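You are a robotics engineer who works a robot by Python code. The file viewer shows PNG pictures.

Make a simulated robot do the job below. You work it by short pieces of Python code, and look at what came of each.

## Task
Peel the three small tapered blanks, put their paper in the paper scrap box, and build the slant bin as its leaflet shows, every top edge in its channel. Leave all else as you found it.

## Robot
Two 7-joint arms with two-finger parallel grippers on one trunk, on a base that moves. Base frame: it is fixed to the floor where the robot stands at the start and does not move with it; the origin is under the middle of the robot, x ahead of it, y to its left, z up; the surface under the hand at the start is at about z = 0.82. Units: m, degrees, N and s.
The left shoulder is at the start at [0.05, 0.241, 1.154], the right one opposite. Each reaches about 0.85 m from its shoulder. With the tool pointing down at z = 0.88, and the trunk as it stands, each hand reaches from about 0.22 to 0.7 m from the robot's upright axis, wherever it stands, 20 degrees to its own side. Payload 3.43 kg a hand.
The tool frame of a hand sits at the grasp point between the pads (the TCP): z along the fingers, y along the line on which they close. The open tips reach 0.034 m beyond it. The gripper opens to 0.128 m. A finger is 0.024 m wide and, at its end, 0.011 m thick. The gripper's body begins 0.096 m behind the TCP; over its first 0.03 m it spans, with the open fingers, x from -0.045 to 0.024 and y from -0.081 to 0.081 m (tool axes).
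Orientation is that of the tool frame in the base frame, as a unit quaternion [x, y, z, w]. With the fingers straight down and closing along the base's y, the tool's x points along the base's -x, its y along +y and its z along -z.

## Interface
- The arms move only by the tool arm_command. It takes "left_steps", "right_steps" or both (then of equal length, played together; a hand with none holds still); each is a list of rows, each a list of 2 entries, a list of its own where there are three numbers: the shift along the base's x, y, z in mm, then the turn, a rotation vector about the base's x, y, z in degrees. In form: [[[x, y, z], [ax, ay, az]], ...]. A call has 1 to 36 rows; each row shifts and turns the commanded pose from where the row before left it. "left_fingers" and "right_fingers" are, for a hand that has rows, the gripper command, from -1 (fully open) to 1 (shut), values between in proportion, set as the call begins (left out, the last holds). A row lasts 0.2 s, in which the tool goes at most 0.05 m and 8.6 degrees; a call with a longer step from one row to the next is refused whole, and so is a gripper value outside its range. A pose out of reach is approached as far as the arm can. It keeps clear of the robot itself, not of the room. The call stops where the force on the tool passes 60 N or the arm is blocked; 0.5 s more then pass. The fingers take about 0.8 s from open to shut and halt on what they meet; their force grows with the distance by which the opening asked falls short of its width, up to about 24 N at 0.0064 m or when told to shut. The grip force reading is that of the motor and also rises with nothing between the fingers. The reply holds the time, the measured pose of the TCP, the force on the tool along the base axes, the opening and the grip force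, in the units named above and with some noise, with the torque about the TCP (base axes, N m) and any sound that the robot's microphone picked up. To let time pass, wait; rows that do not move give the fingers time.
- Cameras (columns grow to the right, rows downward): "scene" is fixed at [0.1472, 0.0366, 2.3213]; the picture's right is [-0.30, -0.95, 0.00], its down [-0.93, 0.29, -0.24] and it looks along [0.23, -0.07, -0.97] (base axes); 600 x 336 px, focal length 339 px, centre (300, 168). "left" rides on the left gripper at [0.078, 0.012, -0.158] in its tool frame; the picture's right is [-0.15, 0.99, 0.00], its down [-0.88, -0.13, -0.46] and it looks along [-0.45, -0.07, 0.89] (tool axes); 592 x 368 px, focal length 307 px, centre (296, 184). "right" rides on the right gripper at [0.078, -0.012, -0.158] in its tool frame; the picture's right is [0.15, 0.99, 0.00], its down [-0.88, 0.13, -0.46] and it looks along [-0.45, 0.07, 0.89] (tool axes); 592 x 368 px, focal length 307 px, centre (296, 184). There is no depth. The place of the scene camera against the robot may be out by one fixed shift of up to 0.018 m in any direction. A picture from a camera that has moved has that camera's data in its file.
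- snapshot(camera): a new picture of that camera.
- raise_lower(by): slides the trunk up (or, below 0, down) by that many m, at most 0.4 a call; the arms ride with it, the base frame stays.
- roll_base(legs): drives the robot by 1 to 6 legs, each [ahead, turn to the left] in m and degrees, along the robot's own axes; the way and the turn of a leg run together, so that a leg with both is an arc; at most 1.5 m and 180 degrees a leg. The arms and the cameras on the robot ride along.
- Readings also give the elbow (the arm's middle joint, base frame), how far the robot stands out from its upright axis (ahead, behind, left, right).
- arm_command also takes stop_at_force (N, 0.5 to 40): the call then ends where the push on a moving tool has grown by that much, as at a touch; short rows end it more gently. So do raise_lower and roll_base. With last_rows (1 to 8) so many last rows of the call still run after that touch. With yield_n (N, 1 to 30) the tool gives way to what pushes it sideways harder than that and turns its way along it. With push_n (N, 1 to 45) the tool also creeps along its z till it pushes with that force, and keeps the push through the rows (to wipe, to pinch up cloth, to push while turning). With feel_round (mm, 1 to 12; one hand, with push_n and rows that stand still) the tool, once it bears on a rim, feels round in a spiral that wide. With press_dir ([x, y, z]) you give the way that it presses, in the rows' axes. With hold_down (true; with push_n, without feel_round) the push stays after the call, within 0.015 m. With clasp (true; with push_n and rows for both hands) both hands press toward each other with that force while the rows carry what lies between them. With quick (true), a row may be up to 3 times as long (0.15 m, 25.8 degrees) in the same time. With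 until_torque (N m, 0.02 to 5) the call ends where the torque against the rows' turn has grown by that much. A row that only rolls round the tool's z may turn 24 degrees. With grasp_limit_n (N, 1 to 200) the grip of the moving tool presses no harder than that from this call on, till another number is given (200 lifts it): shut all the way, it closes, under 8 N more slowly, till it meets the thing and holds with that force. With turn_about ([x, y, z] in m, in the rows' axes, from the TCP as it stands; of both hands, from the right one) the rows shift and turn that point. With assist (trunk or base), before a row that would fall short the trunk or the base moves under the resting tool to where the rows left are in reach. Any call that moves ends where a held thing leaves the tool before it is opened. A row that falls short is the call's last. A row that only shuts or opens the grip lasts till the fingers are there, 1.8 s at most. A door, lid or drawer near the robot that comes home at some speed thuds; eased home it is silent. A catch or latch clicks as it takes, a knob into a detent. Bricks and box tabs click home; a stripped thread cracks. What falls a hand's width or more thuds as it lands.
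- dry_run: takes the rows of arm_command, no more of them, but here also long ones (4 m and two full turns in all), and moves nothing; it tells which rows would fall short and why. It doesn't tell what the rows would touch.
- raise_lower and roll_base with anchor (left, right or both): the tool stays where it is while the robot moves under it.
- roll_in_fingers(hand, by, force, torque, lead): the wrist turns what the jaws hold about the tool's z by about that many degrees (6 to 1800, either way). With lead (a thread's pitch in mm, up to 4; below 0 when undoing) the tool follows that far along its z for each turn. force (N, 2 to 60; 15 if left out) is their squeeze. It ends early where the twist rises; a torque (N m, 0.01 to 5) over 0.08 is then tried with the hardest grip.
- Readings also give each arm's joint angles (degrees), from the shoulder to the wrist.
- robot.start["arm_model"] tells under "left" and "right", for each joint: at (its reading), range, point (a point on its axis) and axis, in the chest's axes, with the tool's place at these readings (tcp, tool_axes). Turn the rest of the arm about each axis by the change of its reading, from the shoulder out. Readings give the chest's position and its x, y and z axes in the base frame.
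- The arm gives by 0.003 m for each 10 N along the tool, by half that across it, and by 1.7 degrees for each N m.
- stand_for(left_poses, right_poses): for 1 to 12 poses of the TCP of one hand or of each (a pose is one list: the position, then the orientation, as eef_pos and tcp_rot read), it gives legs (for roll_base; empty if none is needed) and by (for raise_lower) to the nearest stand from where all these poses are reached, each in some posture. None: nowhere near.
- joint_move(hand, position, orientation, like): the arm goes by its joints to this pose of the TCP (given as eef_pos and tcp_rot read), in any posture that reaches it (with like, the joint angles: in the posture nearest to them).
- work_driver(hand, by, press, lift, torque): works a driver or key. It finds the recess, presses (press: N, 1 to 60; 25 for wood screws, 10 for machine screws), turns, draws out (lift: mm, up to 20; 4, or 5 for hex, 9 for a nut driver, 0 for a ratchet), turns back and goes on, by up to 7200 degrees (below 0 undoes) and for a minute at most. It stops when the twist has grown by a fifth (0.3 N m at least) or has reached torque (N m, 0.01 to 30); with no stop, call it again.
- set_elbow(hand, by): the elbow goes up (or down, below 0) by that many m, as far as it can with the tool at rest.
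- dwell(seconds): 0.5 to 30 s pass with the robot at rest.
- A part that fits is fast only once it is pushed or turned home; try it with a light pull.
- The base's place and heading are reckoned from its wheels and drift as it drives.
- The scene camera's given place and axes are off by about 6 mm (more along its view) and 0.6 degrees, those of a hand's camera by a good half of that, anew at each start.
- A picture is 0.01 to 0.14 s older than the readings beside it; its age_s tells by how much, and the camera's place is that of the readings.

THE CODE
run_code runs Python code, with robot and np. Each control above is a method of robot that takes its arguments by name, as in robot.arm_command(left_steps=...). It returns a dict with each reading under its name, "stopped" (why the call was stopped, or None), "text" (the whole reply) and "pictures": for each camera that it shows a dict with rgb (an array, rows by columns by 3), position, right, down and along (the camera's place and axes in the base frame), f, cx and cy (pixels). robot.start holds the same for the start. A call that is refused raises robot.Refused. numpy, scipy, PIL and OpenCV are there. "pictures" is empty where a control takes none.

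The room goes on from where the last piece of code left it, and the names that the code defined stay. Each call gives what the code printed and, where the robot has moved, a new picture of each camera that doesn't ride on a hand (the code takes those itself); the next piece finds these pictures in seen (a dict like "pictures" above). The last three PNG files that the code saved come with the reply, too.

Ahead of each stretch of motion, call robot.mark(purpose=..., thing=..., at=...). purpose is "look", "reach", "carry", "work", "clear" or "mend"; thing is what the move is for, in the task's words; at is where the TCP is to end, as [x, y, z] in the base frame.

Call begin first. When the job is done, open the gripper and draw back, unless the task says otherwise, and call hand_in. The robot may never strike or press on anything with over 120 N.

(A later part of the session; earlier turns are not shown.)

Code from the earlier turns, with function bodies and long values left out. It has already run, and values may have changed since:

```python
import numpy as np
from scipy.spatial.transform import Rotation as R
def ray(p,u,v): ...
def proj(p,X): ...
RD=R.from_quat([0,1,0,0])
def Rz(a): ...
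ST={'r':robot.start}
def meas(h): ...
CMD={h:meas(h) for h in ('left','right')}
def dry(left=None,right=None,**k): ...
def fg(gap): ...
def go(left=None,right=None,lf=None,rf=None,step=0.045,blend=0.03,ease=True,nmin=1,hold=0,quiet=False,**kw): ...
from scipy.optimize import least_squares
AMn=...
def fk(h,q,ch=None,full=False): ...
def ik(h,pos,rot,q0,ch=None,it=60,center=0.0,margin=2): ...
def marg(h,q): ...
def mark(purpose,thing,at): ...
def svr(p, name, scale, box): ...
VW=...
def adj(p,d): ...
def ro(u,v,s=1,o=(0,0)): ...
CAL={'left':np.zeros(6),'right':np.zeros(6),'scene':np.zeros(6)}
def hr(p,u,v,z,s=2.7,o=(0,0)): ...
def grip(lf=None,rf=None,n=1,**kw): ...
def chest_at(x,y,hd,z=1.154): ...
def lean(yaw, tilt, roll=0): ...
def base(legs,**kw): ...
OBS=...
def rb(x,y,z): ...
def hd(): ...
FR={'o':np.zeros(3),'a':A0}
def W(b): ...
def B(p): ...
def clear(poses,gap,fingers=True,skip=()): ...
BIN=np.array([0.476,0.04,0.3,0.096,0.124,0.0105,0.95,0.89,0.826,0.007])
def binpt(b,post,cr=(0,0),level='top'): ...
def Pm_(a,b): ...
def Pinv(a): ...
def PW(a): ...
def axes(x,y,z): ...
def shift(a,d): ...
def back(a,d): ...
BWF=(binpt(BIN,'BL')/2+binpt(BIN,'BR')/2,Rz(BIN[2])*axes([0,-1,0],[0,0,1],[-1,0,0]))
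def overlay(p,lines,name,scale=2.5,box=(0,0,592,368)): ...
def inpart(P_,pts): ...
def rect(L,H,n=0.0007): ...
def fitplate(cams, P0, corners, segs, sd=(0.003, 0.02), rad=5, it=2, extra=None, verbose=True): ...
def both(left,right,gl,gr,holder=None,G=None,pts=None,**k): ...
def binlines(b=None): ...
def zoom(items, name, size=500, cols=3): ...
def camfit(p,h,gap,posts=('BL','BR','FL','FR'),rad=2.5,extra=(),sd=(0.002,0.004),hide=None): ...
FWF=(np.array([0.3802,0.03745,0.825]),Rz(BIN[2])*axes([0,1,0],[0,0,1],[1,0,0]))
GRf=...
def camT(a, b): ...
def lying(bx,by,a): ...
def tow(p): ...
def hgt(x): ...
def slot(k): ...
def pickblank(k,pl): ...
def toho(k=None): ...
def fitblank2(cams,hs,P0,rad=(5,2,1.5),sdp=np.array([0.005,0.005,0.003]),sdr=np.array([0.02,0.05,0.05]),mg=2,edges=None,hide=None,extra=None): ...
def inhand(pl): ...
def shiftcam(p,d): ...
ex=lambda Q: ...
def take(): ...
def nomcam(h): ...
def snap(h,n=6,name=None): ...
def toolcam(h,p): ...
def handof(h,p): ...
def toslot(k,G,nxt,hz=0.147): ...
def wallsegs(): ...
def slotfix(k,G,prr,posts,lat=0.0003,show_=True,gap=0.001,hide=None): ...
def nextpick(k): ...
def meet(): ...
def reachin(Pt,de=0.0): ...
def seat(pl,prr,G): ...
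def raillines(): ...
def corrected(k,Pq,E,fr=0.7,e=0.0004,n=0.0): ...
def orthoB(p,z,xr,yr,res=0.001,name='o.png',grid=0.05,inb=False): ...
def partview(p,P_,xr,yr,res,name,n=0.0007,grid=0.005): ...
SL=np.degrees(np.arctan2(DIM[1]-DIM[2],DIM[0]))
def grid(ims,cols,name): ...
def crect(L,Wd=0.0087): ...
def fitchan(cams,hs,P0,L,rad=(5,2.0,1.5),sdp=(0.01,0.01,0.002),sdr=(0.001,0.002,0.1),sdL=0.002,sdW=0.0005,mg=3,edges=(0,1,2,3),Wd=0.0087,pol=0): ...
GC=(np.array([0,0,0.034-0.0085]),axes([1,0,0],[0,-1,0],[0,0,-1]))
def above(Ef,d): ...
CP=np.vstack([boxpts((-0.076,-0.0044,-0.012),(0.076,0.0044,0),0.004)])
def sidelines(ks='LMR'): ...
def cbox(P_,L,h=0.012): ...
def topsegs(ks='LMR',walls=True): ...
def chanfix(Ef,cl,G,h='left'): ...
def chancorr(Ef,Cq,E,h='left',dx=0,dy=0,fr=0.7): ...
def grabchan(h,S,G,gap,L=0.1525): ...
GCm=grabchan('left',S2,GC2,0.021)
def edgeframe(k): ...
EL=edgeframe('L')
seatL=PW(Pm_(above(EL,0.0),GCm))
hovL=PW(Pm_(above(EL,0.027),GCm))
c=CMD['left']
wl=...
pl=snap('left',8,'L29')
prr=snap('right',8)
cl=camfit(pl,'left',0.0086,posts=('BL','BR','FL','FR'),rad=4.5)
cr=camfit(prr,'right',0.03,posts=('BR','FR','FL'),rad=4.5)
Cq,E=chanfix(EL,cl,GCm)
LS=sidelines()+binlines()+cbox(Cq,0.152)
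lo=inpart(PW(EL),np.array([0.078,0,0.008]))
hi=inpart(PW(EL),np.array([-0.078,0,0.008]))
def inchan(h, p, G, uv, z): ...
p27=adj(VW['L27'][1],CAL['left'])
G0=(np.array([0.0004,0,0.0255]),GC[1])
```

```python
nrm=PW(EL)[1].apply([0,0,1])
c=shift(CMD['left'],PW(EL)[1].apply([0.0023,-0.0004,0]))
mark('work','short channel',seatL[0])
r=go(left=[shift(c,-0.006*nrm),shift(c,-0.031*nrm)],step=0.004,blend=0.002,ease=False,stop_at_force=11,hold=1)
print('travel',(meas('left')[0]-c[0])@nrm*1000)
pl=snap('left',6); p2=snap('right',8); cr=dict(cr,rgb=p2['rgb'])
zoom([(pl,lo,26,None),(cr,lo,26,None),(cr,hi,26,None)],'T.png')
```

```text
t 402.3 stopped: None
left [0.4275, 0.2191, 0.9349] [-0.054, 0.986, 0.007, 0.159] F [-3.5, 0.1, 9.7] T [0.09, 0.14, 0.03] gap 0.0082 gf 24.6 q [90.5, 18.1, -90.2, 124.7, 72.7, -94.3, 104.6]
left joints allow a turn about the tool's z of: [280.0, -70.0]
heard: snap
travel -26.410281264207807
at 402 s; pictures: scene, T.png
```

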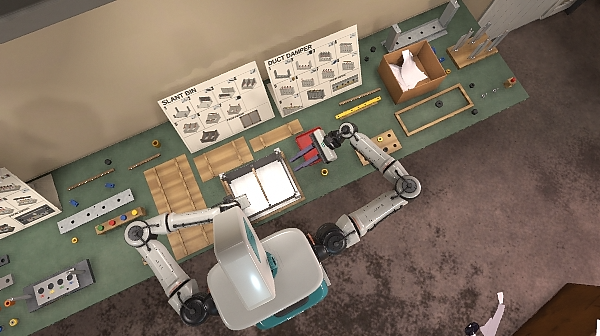

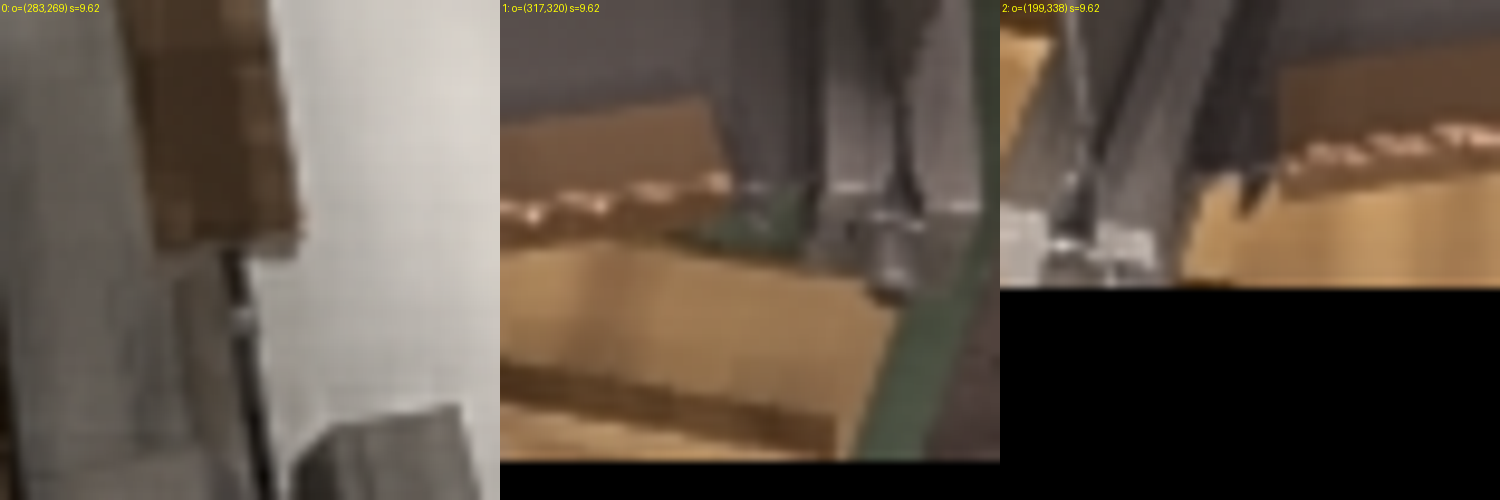

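```python
def chestB(bx,by,a,z=1.154):
    p=W([bx,by,0]); return chest_at(p[0],p[1],a+FR['a'],z)
def wallframe(k,sgn=1):
    # frame on a wall's top edge; x toward +by (sgn=1) or -by
    P0,H=(BWF,0.122) if k=='B' else (FWF,0.061)
    return (inpart(P0,np.array([0,H,0])),Rz(BIN[2]+90*sgn))
def reach(h,ch,targets,q0):
    q=np.array(q0,float); out=[]
    for nm,P_ in targets:
        best=None
        for seed in (q,):
            q1,e,pts=ik(h,*PW(P_),seed,ch,120,center=0.5)
        out.append('%s e%.3f m%.0f %s'%(nm,e,marg(h,q1),q1.round(0).astype(int).tolist())); 
        if e<0.002: q=q1
    return out
tg=[('s1',Pm_((np.array([0.825,0.468,0.834]),Rz(90)),GC)),('R',Pm_(edgeframe('R'),GC)),('l1',Pm_((np.array([0.852,0.71,0.834]),Rz(90)),GC)),('F',Pm_(wallframe('F'),GC)),('cap1',(np.array([0.895,0.616,0.86]),lean(-45,0)))]
qL=np.array([88,65,-75,60,85,-85,-40.])
for st in ((0.096,0.47,-90),(0.096,0.53,-90),(0.096,0.44,-75),(0.096,0.38,-60)):
    print(st); print('\n'.join(reach('left',chestB(*st),tg,qL)))
m=AMn['left']; p_,R_,pts,axs=fk('left',np.array(ST['r']['left_joint angles']),None,True); print(pts, np.linalg.norm(pts[3]-pts[1]),np.linalg.norm(pts[5]-pts[3]))
```

```text
(0.096, 0.47, -90)
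s1 e0.000 m15 [76, 132, -103, 80, 104, -70, -56]
R e0.000 m16 [93, 43, -93, 74, 77, -99, 120]
l1 e0.000 m10 [94, 137, -102, 35, 96, -82, -102]
F e0.000 m14 [-50, 133, 36, 109, 110, -62, 44]
cap1 e0.000 m12 [-54, 55, 113, 35, 34, -99, -55]
(0.096, 0.53, -90)
s1 e0.000 m21 [74, 126, -100, 80, 104, -69, -49]
R e0.000 m17 [90, 30, -87, 50, 70, -98, 108]
l1 e0.000 m9 [88, 138, -106, 51, 102, -78, -88]
F e0.000 m22 [83, 51, -82, 94, 86, -93, 42]
cap1 e0.000 m21 [95, 126, -102, 46, 94, -82, -35]
(0.096, 0.44, -75)
s1 e0.000 m32 [66, 115, -92, 82, 104, -69, -51]
R e0.000 m18 [93, 21, -93, 62, 77, -97, 115]
l1 e0.000 m22 [95, 125, -102, 48, 93, -82, -92]
F e0.000 m28 [93, 40, -95, 101, 92, -87, 46]
cap1 e0.000 m34 [96, 113, -105, 45, 96, -81, -39]
(0.096, 0.38, -60)
s1 e0.000 m40 [61, 99, -78, 78, 98, -75, -52]
R e0.000 m19 [93, 6, -94, 60, 78, -96, 113]
l1 e0.000 m36 [90, 106, -106, 42, 102, -79, -95]
F e0.000 m29 [93, 26, -95, 100, 92, -86, 44]
cap1 e0.000 m36 [72, 93, -93, 38, 108, -78, -42]
[[0.1015 0.3302 1.1576]
 [0.0929 0.394  1.1576]
 [0.1767 0.4344 1.1584]
 [0.3808 0.5107 1.1604]
 [0.3857 0.4127 1.1601]
 [0.354  0.2112 1.1589]
 [0.3712 0.213  1.1067]] 0.3106514597412585 0.3007012773768109
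at 402 s; pictures: none, as the robot has not moved
```

```python
OBS['sideL']=((0.39,0.157,0.82),(0.56,0.166,0.952)); OBS['sideM']=((0.385,0.032,0.82),(0.565,0.042,0.952))
tp=(rb(0.33,0.36,1.04),Rz(hd())*RD)
mark('clear','short channel',tp[0])
r=grip(lf=fg(0.028),n=1)
c=CMD['left']
r=go(left=[shift(c,0.06*nrm),tp])
print(ST['r']['stands out'])
mark('reach','short channel',W([0.825,0.468,0.86]))
r=base([(0,-91.0),(-0.39,0)])
X,Y,H=r['robot x, y, heading']; print(B([X,Y,0]),H-FR['a'])
pl=snap('left',8,'L30'); prr=snap('right',6,'R21')
overlay(pl,binlines()+sidelines(),'L.png')
```

```text
t 403.9 stopped: None
left [0.4276, 0.2189, 0.9349] [-0.054, 0.986, 0.007, 0.159] F [0.0, -0.7, -0.4] T [-0.02, 0.03, 0.0] gap 0.0283 gf 0.1 q [90.5, 18.0, -90.2, 124.8, 72.8, -94.5, 104.8]
left joints allow a turn about the tool's z of: [280.0, -70.0]
t 406.5 stopped: None
left [0.3548, 0.5492, 1.0408] [-0.068, 0.998, -0.002, 0.002] F [-0.1, 0.6, -0.2] T [0.0, 0.01, 0.01] gap 0.0283 gf 0.1 q [93.0, 80.7, -68.1, 123.0, 104.5, -110.0, 45.2]
left joints allow a turn about the tool's z of: [210.0, -120.0]
[0.439, 0.28, 0.609, 0.606]
base [0.0317, 0.5411, -83.4] stands out [0.439, 0.28, 0.609, 0.606] chest [0.0325, 0.5376, 1.1567]
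t 412.9 stopped: None
left [0.4264, 0.2515, 1.0398] [0.663, 0.748, -0.001, 0.001] F [1.4, 0.2, 0.0] T [-0.01, 0.03, 0.02] gap 0.0283 gf 0.1 q [93.0, 80.6, -68.1, 123.1, 104.5, -110.2, 45.5]
right [-0.2082, 0.1316, 0.9991] [0.865, 0.042, 0.499, -0.024] F [1.1, -1.1, -0.1] T [0.0, 0.04, 0.01] gap 0.0303 gf 0.1 q [112.3, 88.2, -119.9, 104.1, -30.5, 71.5, -88.1]
[0.0942 0.5273 0.    ] -89.8544405661068
at 413 s; pictures: scene, L.png
```

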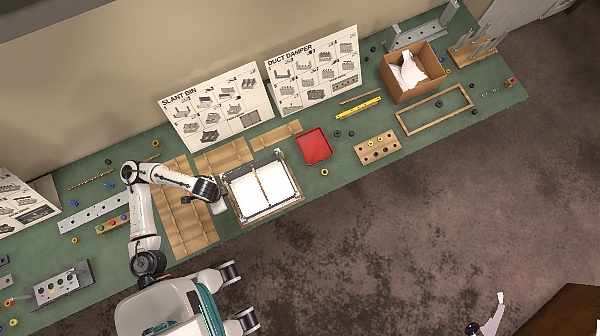

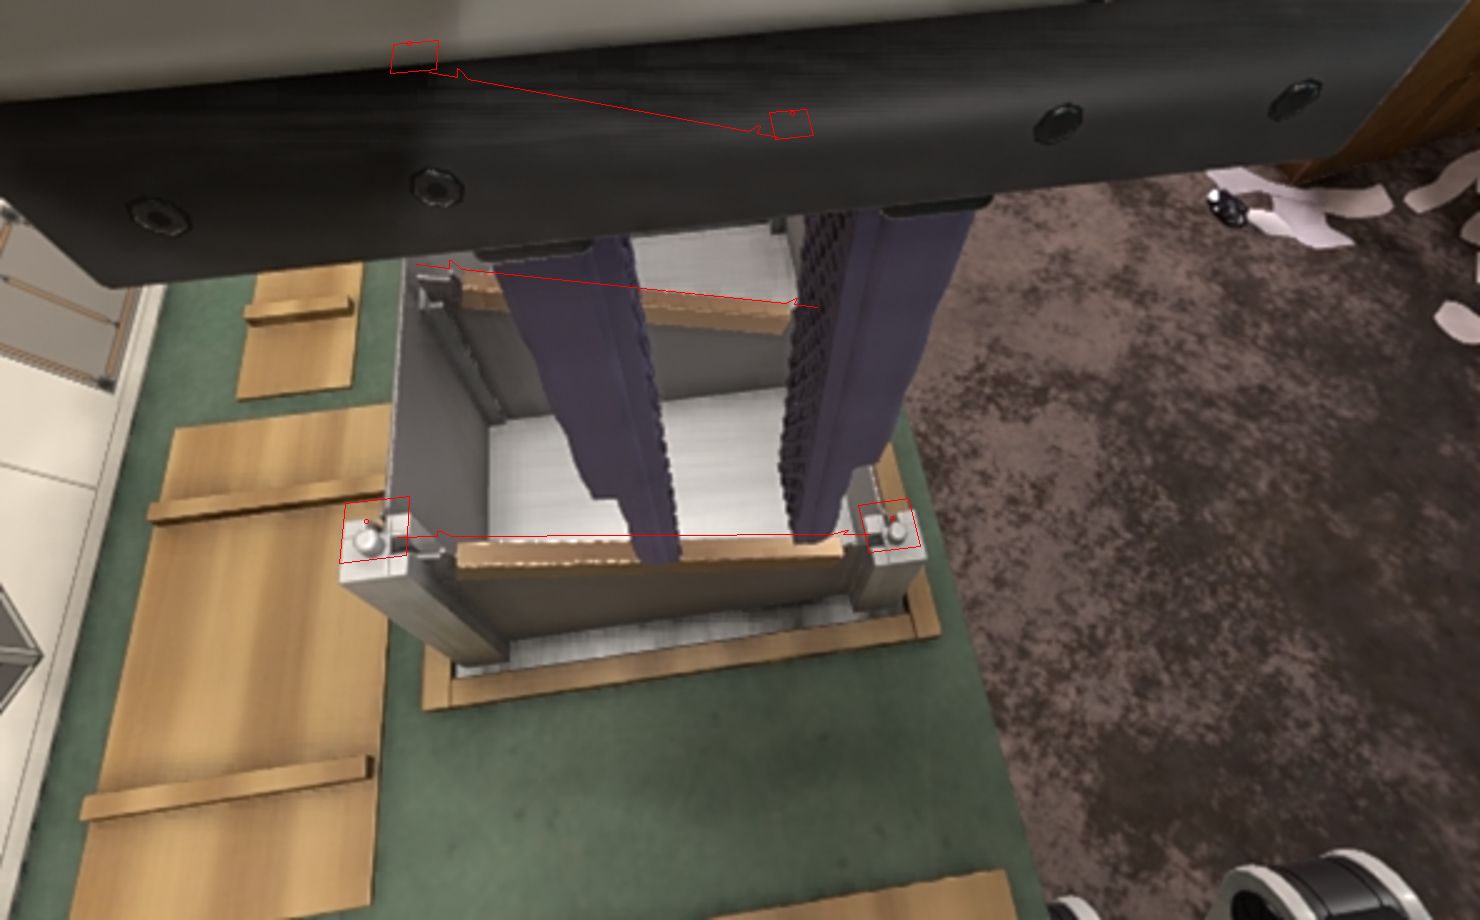

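```python
def reloc(h,p,gap,pts,posts,extra=None,rad=3):
    # pts: (bench point, u, v in the turned picture)
    global FR
    X=np.array([a[0] for a in pts]); uv=np.array([ro(a[1],a[2],2.5) for a in pts])
    old=dict(FR); c0=B(p['position'])
    def setF(x):
        FR['a']=old['a']+np.degrees(x[2]); FR['o']=Rz(old['a']).apply(c0)+old['o']-Rz(FR['a']).apply(c0)+[x[0],x[1],0]
    def f(x):
        setF(x); return np.concatenate([((proj(p,W(X))-uv)/0.7).ravel(),x/[0.02,0.02,0.02]])
    s=least_squares(f,np.zeros(3),x_scale=0.001); setF(s.x); print('coarse',s.x[:2]*1000,np.degrees(s.x[2]),s.fun[:-3].round(1))
    c=camfit(p,h,gap,posts=posts,rad=rad,extra=extra() if extra else ())
    T=camT(c,p); yaw=T[1].as_rotvec()[2]; cb=B(c['position'])
    FR['a']+=np.degrees(yaw); o=p['position']-Rz(FR['a']).apply(cb); FR['o']=np.array([o[0],o[1],0])
    X_,Y_,H_=ST['r']['robot x, y, heading']; print('FR',FR,'base in bench',B([X_,Y_,0]),H_-FR['a'])
def nestsegs():
    o=[]
    P0=PW(BWF); o.append((inpart(P0,np.array([-0.1,0,0.0007])),inpart(P0,np.array([0.1,0,0.0007])),12,(0.02,0.98)))
    return o
reloc('left',pl,0.028,[(binpt(BIN,'BL',level='pin'),369,541),(binpt(BIN,'FL',level='pin'),897,533)],('BL','FL'),nestsegs)
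overlay(pl,binlines()+sidelines(),'L.png',4,(100,90,400,300))
```

```text
coarse [-2.2381  6.4813] 0.24294318642214954 [ 0.6  0.1 -0.8  0.2]
cam shift mm [ 0.2  0.5 -1.1] rot [-0.08 -0.08  0.14] n 55 mad px 0.13
FR {'o': array([-0.0027,  0.0095,  0.    ]), 'a': np.float64(6.859696639712367)} base in bench [0.0977 0.5236 0.    ] -90.25969663971237
at 413 s; pictures: L.png
```

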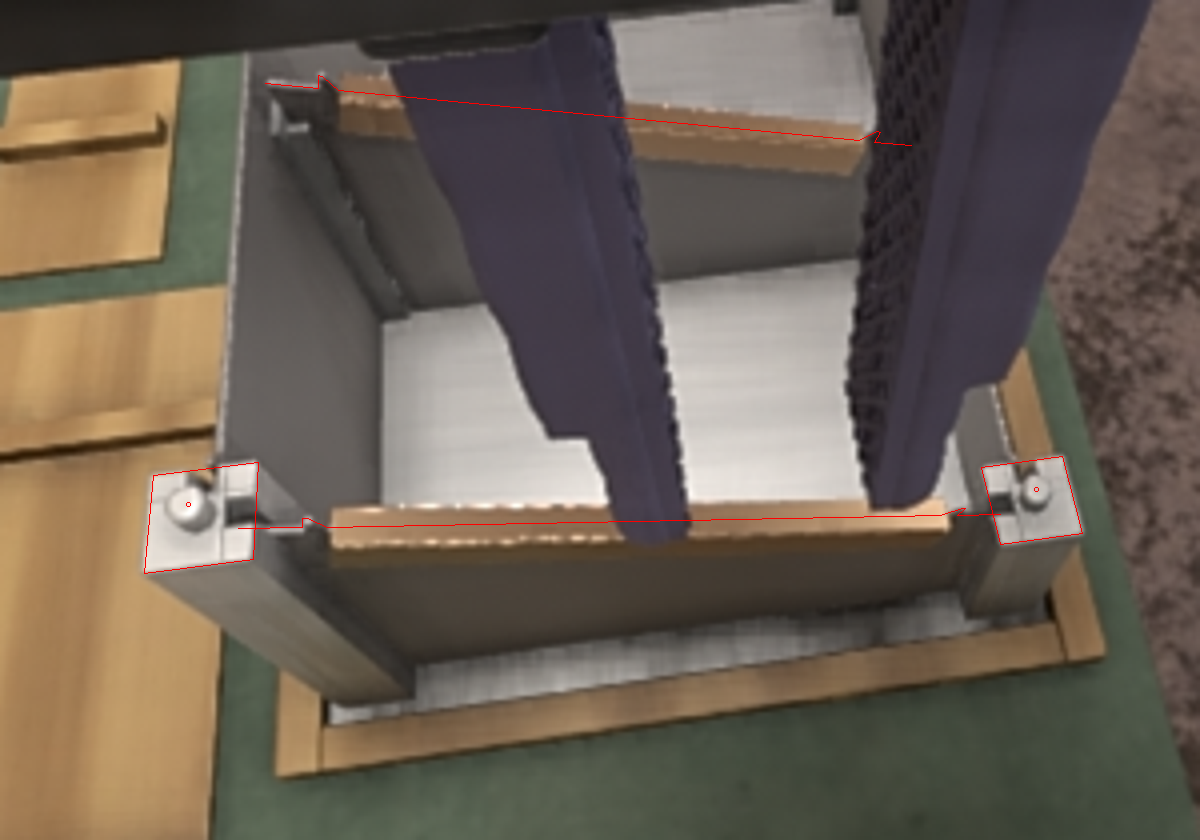

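```python
OBS['sleeve']=((0.865,0.39,0.82),(0.905,0.43,0.87)); OBS['wall']=((0.955,-1.3,0.82),(1.0,2,2))
S1=PW((np.array([0.8245,0.468,0.834]),Rz(90.5))); g=Pm_(S1,GC)
wl=[PW((np.array([0.70,0.40,1.0]),lean(-89.5,0))),shift(g,[0,0,0.085]),shift(g,[0,0,0.04])]
both(wl,None,0.028,0.03); dry(left=wl+[g])
r=go(left=wl,hold=1)
pl=snap('left',8,'L31')
S1,Ls=fitchan([pl],[('left',0.028)],S1,0.1529,pol=1,rad=(7,2.5,1.5),sdp=(0.01,0.01,0.002),sdL=0.0003)
overlay(pl,[inpart(S1,crect(Ls))],'L.png'); print(B(S1[0]))
```

```text
13 hands [0.562, 0.589, 0.622, 0.656, 0.692, 0.729, 0.766, 0.804, 0.843, 0.882, 0.92, 0.932, 0.932]
left {'sleeve': 0.03} right {}
14 every row is in reach
t 416.7 stopped: None
left [0.7596, 0.5716, 0.9007] [0.66, 0.751, -0.001, 0.0] F [-0.4, 0.0, -0.4] T [0.02, -0.02, 0.06] gap 0.0283 gf 0.1 q [85.4, 130.1, -93.5, 82.4, 94.0, -83.3, -47.3]
left joints allow a turn about the tool's z of: [120.0, -220.0]
d [-0.7  2.1 -0.2] [0.  0.  0.9] L 0.1529 W 0.0088 [(0, 24, 0.1, 0.1), (1, 3, -0.0, 0.1), (2, 24, 0.0, 0.1), (3, 3, -0.0, 0.1)]
[0.8225 0.4673 0.8338]
at 417 s; pictures: scene, L.png
```

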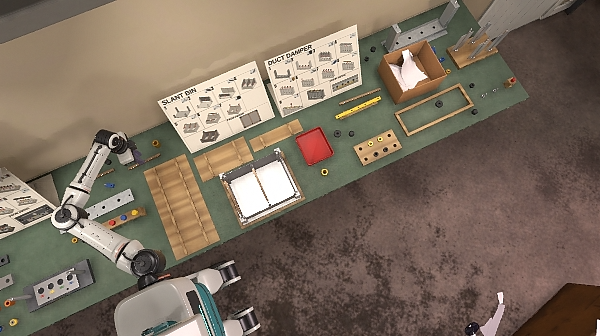

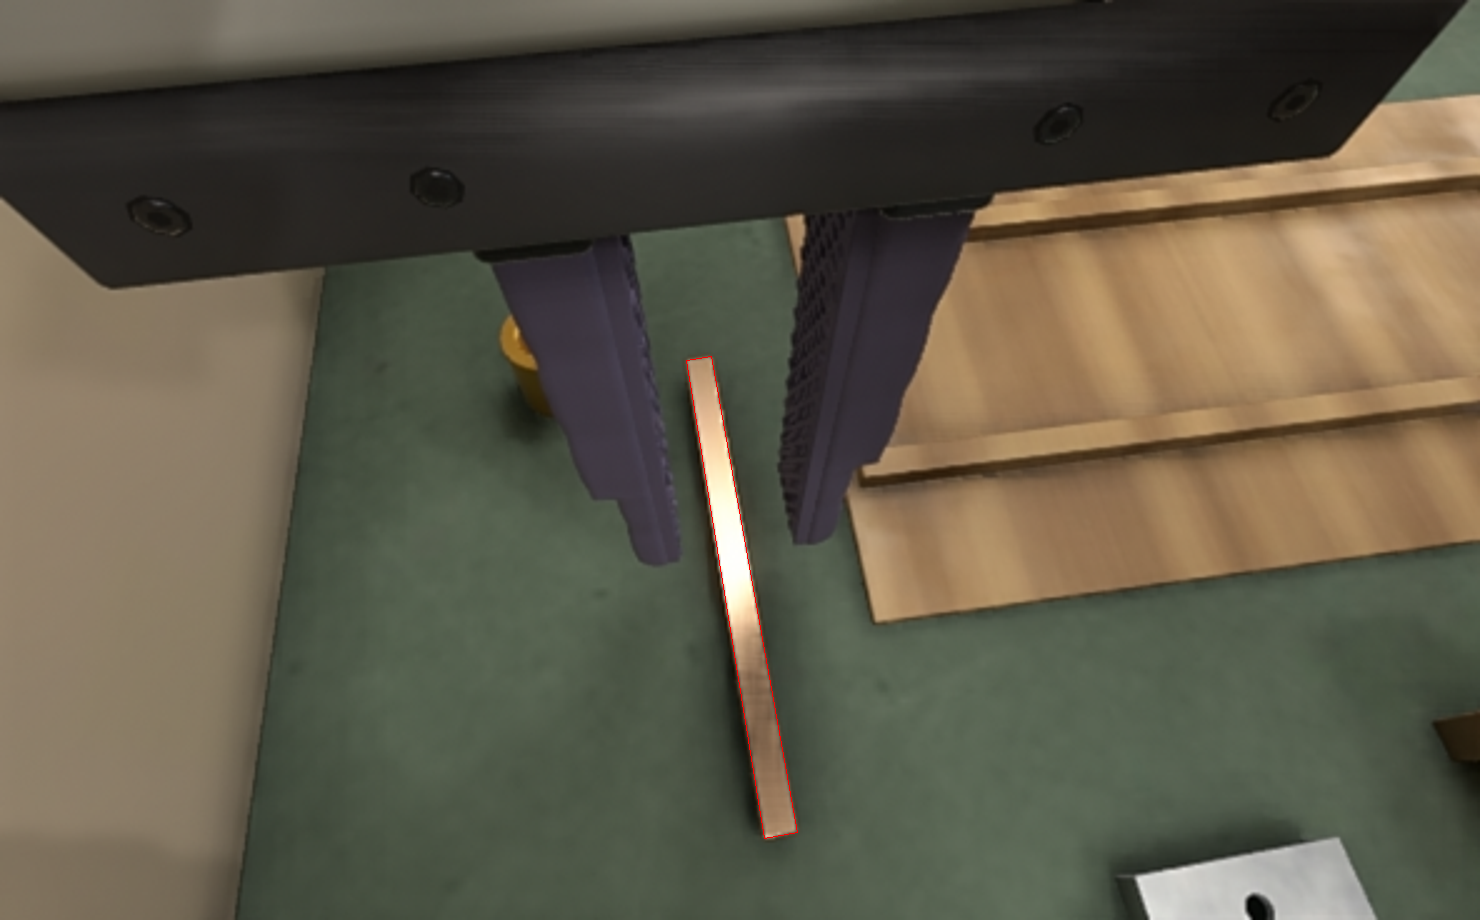

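```python
GCm=grabchan('left',S1,GC,0.028); print(GCm[0] if GCm else None)
ER=edgeframe('R')
seatR=PW(Pm_(above(ER,0.0),GCm)); hovR=PW(Pm_(above(ER,0.027),GCm))
c=CMD['left']
wl=[shift(c,[0,0,0.09]),PW((np.array([0.68,0.25,1.04]),lean(-55,5))),PW((np.array([0.47,-0.03,1.04]),lean(-8,16))),back(hovR,0.03),hovR]
both(wl,None,0.0086,0.03,'left',GCm,CP)
dry(left=wl+[seatR])
```

```text
left cmd-meas mm [ 0.4  1.1 -1.2] deg [ 0.09 -0.08 -0.02]
t 418.8 stopped: None
left [0.7588, 0.5738, 0.8583] [0.653, 0.757, 0.0, -0.001] F [0.3, 0.0, -0.3] T [-0.04, 0.0, 0.0] gap 0.0283 gf 0.0 q [87.9, 129.1, -101.1, 81.5, 93.3, -77.6, -46.5]
left joints allow a turn about the tool's z of: [120.0, -220.0]
d [ 0.2 -0.4 -0.3] [ 0.    0.04 -0.08] L 0.1525 W 0.0088 [(0, 24, -0.0, 0.2), (1, 3, 0.1, 0.1), (2, 24, -0.0, 0.2), (3, 3, -0.0, 0.0)]
offset in fingers [ 0.1765 -0.3847 -0.3209]
t 419.5 stopped: None
left [0.7587, 0.5739, 0.8582] [0.653, 0.757, 0.0, -0.001] F [0.2, -0.3, -0.2] T [0.0, -0.03, 0.04] gap 0.0081 gf 24.3 q [87.9, 129.2, -101.1, 81.5, 93.3, -77.6, -46.5]
left joints allow a turn about the tool's z of: [120.0, -220.0]
[-0.0002 -0.      0.0258]
20 hands [0.93, 0.93, 0.919, 0.893, 0.867, 0.837, 0.809, 0.783, 0.759, 0.726, 0.686, 0.65, 0.618, 0.588, 0.563, 0.543, 0.521, 0.506, 0.5, 0.501]
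part-other ['-', '-', '-', '-', '-', '-', '-', '-', '-', '-', '-', '-', '-', '-', '-', '-', '-', '-', '-', '-'] part {'postFR': 0.01, 'postBL': 0.032, 'postBR': 0.015, 'bench': 0.023, 'backwall': 0.025, 'frontwall': 0.021, 'sideR': 0.0, 'sideM': 0.034, 'sideL': 0.039, 'sleeve': 0.036}
left {'bench': 0.027, 'sideR': 0.002, 'sleeve': 0.034} right {}
20 every row is in reach
at 420 s; pictures: scene, L.png
```

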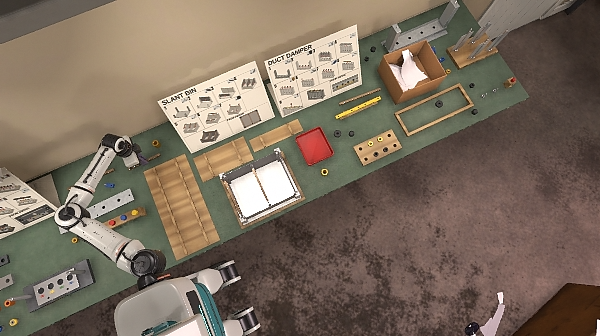

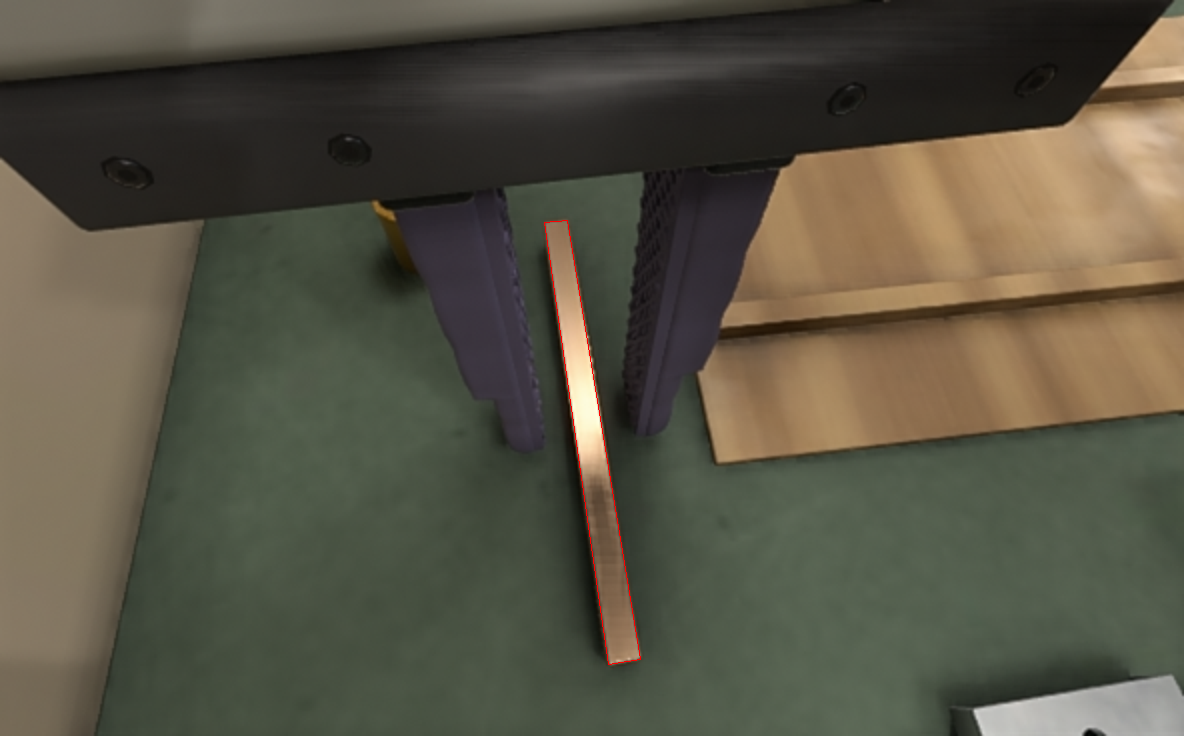

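```python
mark('carry','short channel',seatR[0])
r=go(left=wl,step=0.04,hold=2)
pl=snap('left',8,'L32')
def moresegs():
    o=nestsegs()
    for k in 'ML':
        S=PW(slot(k)); o.append((inpart(S,np.array([-0.07,0,0.0007])),inpart(S,np.array([0.07,0,0.0007])),10,(0.02,0.98)))
    return o
cl=camfit(pl,'left',0.0086,posts=('BL','BR','FL','FR'),rad=4.5,extra=moresegs()[:2])
Cq,E=chanfix(ER,cl,GCm)
LS=sidelines()+binlines()+cbox(Cq,0.152)
overlay(cl,LS,'L.png')
lo=inpart(PW(ER),np.array([0.078,0,0.008]))
zoom([(cl,lo,26,LS),(cl,lo,26,None)],'T.png',cols=2)
```

```text
t 424.5 stopped: None
left [0.4637, -0.0216, 0.9669] [-0.056, 0.986, 0.01, 0.159] F [0.4, 0.7, -0.8] T [-0.01, 0.02, -0.01] gap 0.008 gf 23.6 q [92.3, 32.0, -87.6, 54.9, 72.4, -100.9, 110.5]
left joints allow a turn about the tool's z of: [280.0, -60.0]
cam shift mm [-1.6  1.  -0.3] rot [0.01 0.08 0.1 ] n 21 mad px 0.05
channel in edge frame mm [ 1.7 -1.1 28.1] rot [-0.19  0.09 -0.03]
at 424 s; pictures: scene, L.png, T.png
```

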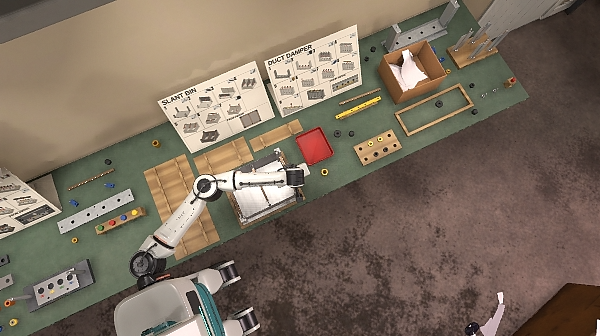

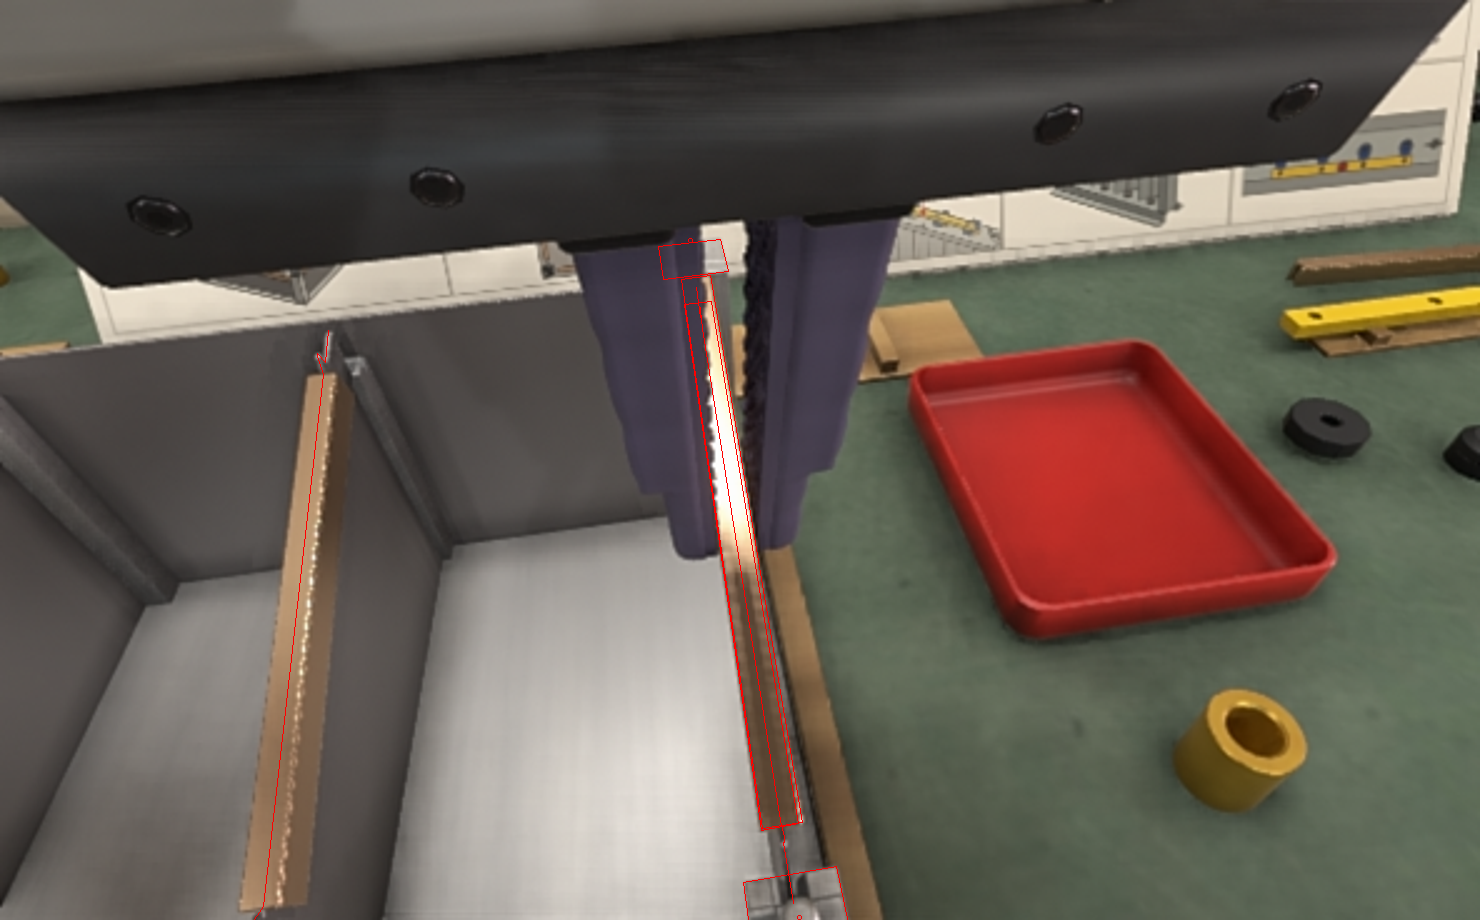

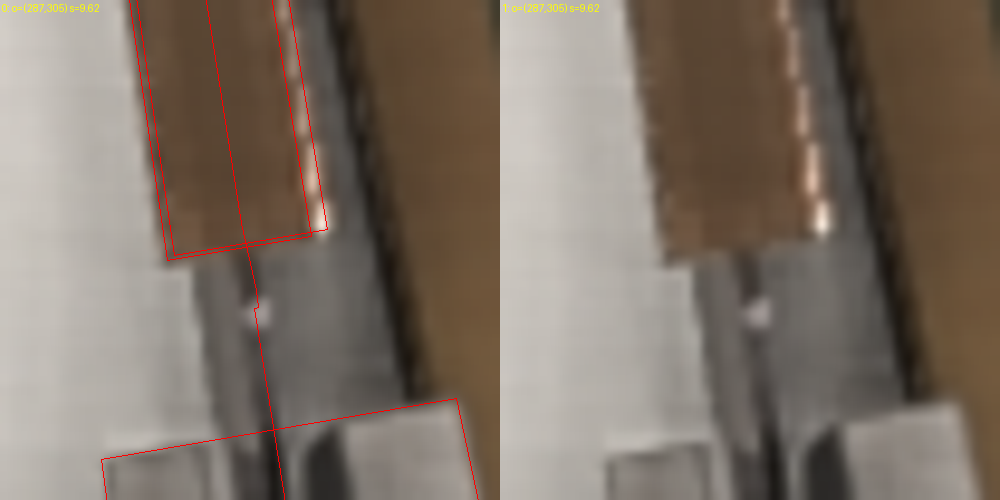

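```python
e_=inchan('left',pl,GCm,ro(243,251,9.62,(287,305)),0); t_=inchan('left',pl,GCm,ro(257,313,9.62,(287,305)),-0.023); print(e_,t_)
dx=(t_[0]-e_[0]-4.9)/1000; dy=(t_[1]-e_[1]*0.5)/1000; print(dx,dy)
nrm=PW(ER)[1].apply([0,0,1])
c=shift(CMD['left'],PW(ER)[1].apply([dx,dy,0]))
mark('work','short channel',seatR[0])
r=go(left=[shift(c,-0.006*nrm),shift(c,-0.032*nrm)],step=0.004,blend=0.002,ease=False,stop_at_force=11,hold=1)
print('travel',(meas('left')[0]-c[0])@nrm*1000)
pl=snap('left',6); svr(pl,'L.png',2.5,(0,0,592,368))
```

```text
[76.3634 -0.5163  0.    ] [ 79.5687   1.0079 -23.    ]
-0.0016946843508277372 0.0012660418966214818
t 426.6 stopped: None
left [0.4747, -0.0214, 0.9415] [-0.056, 0.986, 0.009, 0.157] F [-3.7, 0.0, 4.6] T [0.07, 0.04, 0.08] gap 0.008 gf 24.2 q [89.6, 32.8, -87.5, 54.1, 71.4, -98.1, 109.6]
left joints allow a turn about the tool's z of: [280.0, -60.0]
heard: snap
travel -27.037237501901757
at 427 s; pictures: scene, L.png
```

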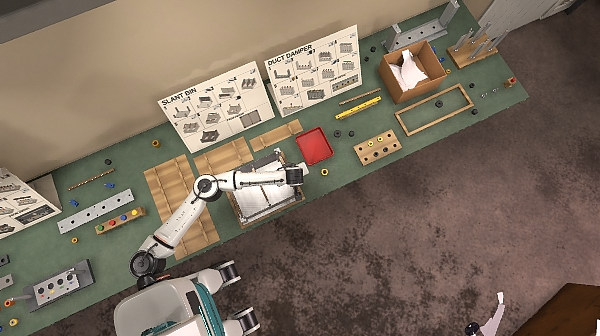

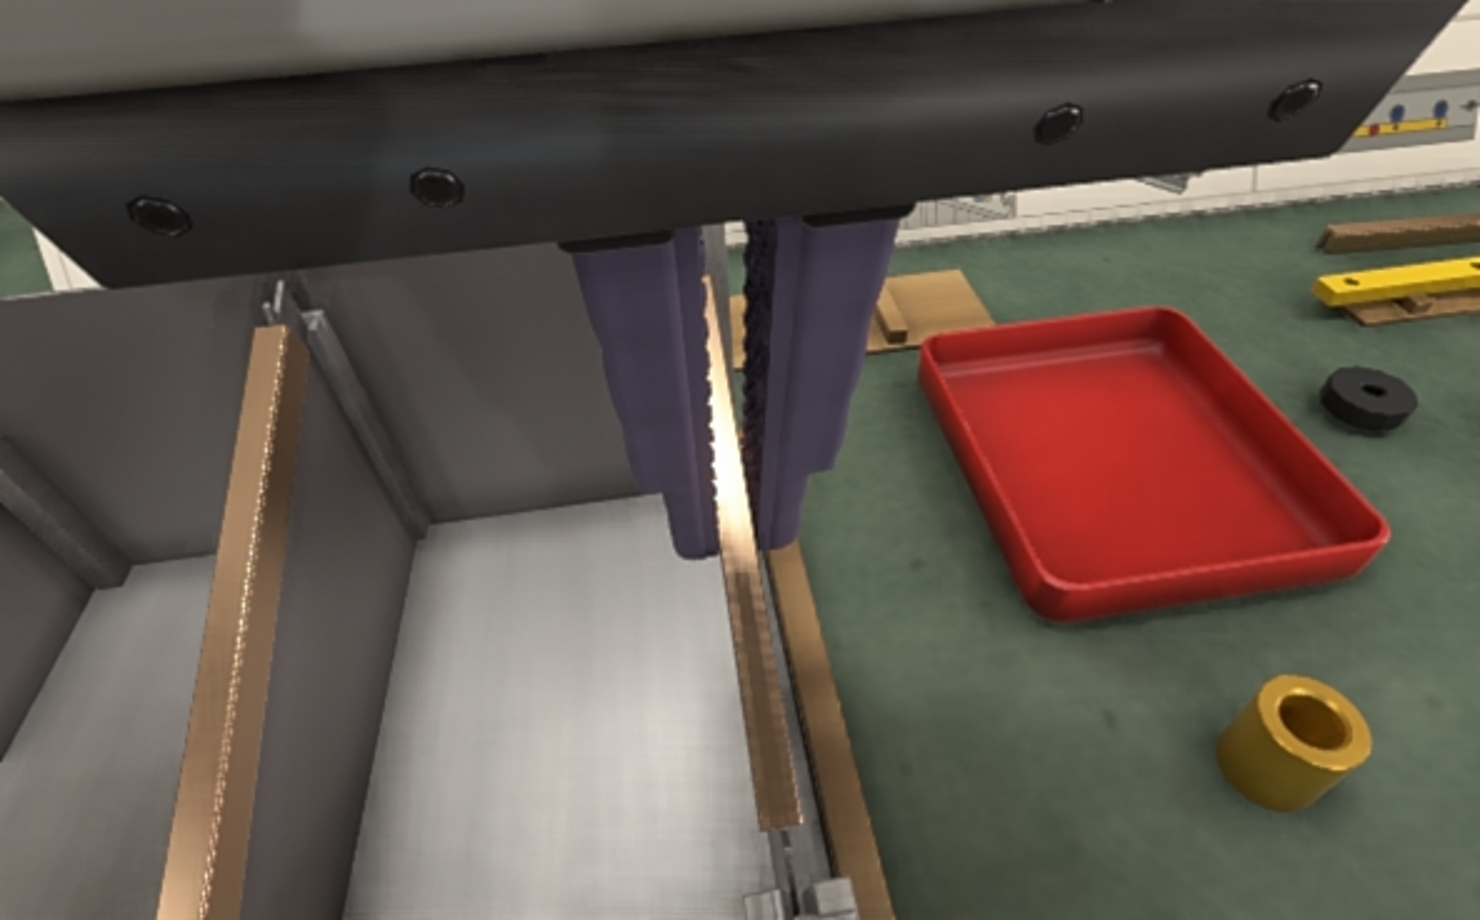

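```python
p10=adj(VW['R10'][1],CAL['right']); t10=toolcam('right',p10)
Pw=fitplate([t10],Pinv(GRf),np.array(rect(0.238,0.061))[:4],[[(0,1,0.05,0.4),(0,1,0.75,0.95),(1,2,0.15,0.9),(2,3,0.05,0.95),(3,0,0.1,0.85)]],sd=(0.003,0.02),rad=4)
grid([partview(t10,Pw,xr,(0.05,0.074),0.00005,None) for xr in ((-0.125,-0.09),(0.09,0.125))],2,'T.png')
OBS['sideR']=((0.39,-0.0925,0.82),(0.56,-0.0835,0.952)); OBS['leaf3']=((0.79,0.857,0.82),(0.96,1.3,0.96))
L1=PW((np.array([0.851,0.709,0.834]),Rz(90))); GC3=shift(GC,[0.025,0,0]); g=Pm_(L1,GC3)
c=CMD['left']
wl=[shift(c,0.06*nrm),PW((np.array([0.50,0.05,1.04]),lean(-15,12))),PW((np.array([0.76,0.50,1.02]),lean(-70,2))),shift(g,[0,0,0.10]),shift(g,[0,0,0.04])]
both(wl,None,0.028,0.03); print(clear([g],0.028)); dry(left=wl+[g])
```

```text
d mm [ 0.6 -0.  -0.4] deg [0.19 0.16 0.11] res [(0, 1, 14, -0.05, 0.3), (0, 1, 14, 0.01, 0.08), (1, 2, 13, 0.01, 0.04), (2, 3, 14, -0.08, 0.18), (3, 0, 14, -0.02, 0.11)]
25 hands [0.503, 0.504, 0.514, 0.53, 0.543, 0.561, 0.583, 0.606, 0.633, 0.665, 0.699, 0.735, 0.763, 0.792, 0.824, 0.858, 0.893, 0.92, 0.945, 0.972, 1.0, 1.03, 1.057, 1.059, 1.059]
left {'postBL': 0.036, 'sideR': 0.004, 'sideM': 0.036, 'wall': 0.023} right {}
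{'bench': 0.005, 'wall': 0.023}
26 every row is in reach
at 427 s; pictures: scene, T.png
```

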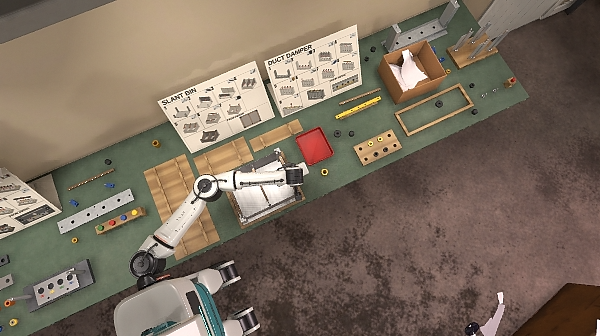

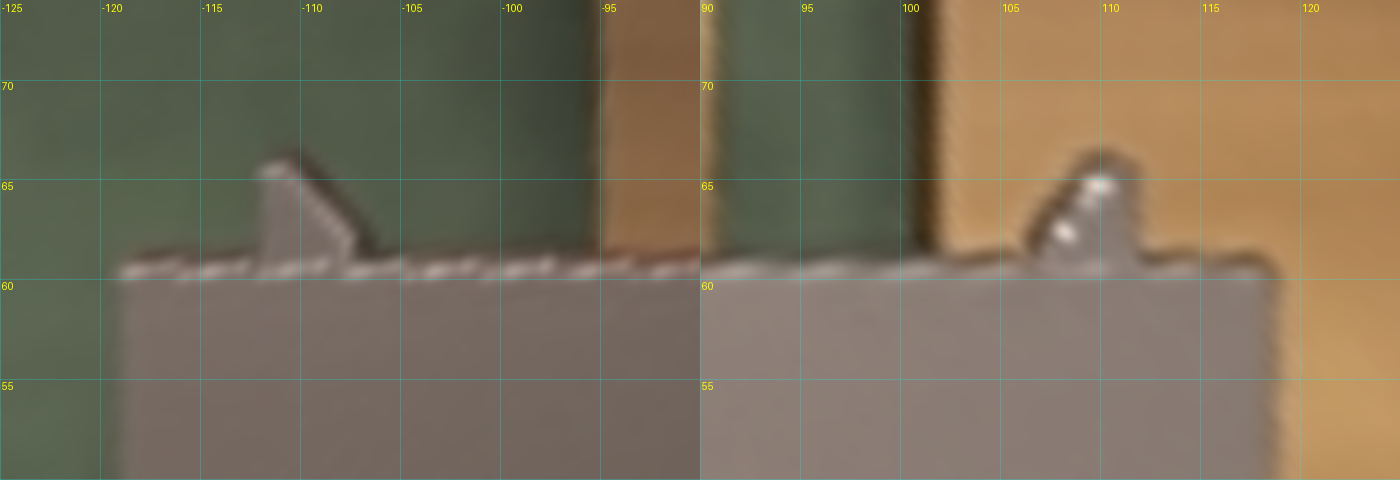

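```python
p31=adj(VW['L31'][1],CAL['left']); wx=[hr(p31,u,v,0.82,2.5) for u,v in ((322,290),(240,900))]; print(wx)
assert min(w[0] for w in wx)>0.95
mark('clear','short channel',CMD['left'][0]+0.04*nrm)
r=grip(lf=fg(0.028),n=1)
mark('reach','long channel',g[0])
r=go(left=wl,hold=1)
pl=snap('left',8,'L33')
L1,Ls=fitchan([pl],[('left',0.028)],L1,0.2135,pol=1,rad=(7,2.5,1.5),sdp=(0.01,0.01,0.0007),sdL=0.003)
overlay(pl,[inpart(L1,crect(Ls))],'L.png'); print(B(L1[0]))
```

```text
[array([0.9667, 0.3284, 0.82  ]), array([0.9669, 0.5385, 0.82  ])]
t 427.8 stopped: None
left [0.4747, -0.0212, 0.9406] [-0.057, 0.986, 0.01, 0.158] F [0.3, 0.1, -0.3] T [0.03, -0.01, 0.04] gap 0.0283 gf 0.0 q [89.5, 32.8, -87.5, 54.1, 71.3, -98.1, 109.7]
left joints allow a turn about the tool's z of: [280.0, -60.0]
t 433.1 stopped: None
left [0.7546, 0.8407, 0.8996] [0.665, 0.747, -0.001, 0.0] F [-0.1, 0.3, -1.1] T [0.0, 0.02, -0.02] gap 0.0283 gf 0.1 q [95.8, 139.8, -88.3, 45.3, 83.1, -90.9, -94.6]
left joints allow a turn about the tool's z of: [70.0, -270.0]
d [2.6 2.9 0. ] [ 0.    0.   -0.26] L 0.2136 W 0.0089 [(0, 23, -0.0, 0.1), (1, 3, 0.0, 0.0), (2, 23, 0.0, 0.1)]
[0.8481 0.7116 0.834 ]
at 433 s; pictures: scene, L.png
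```

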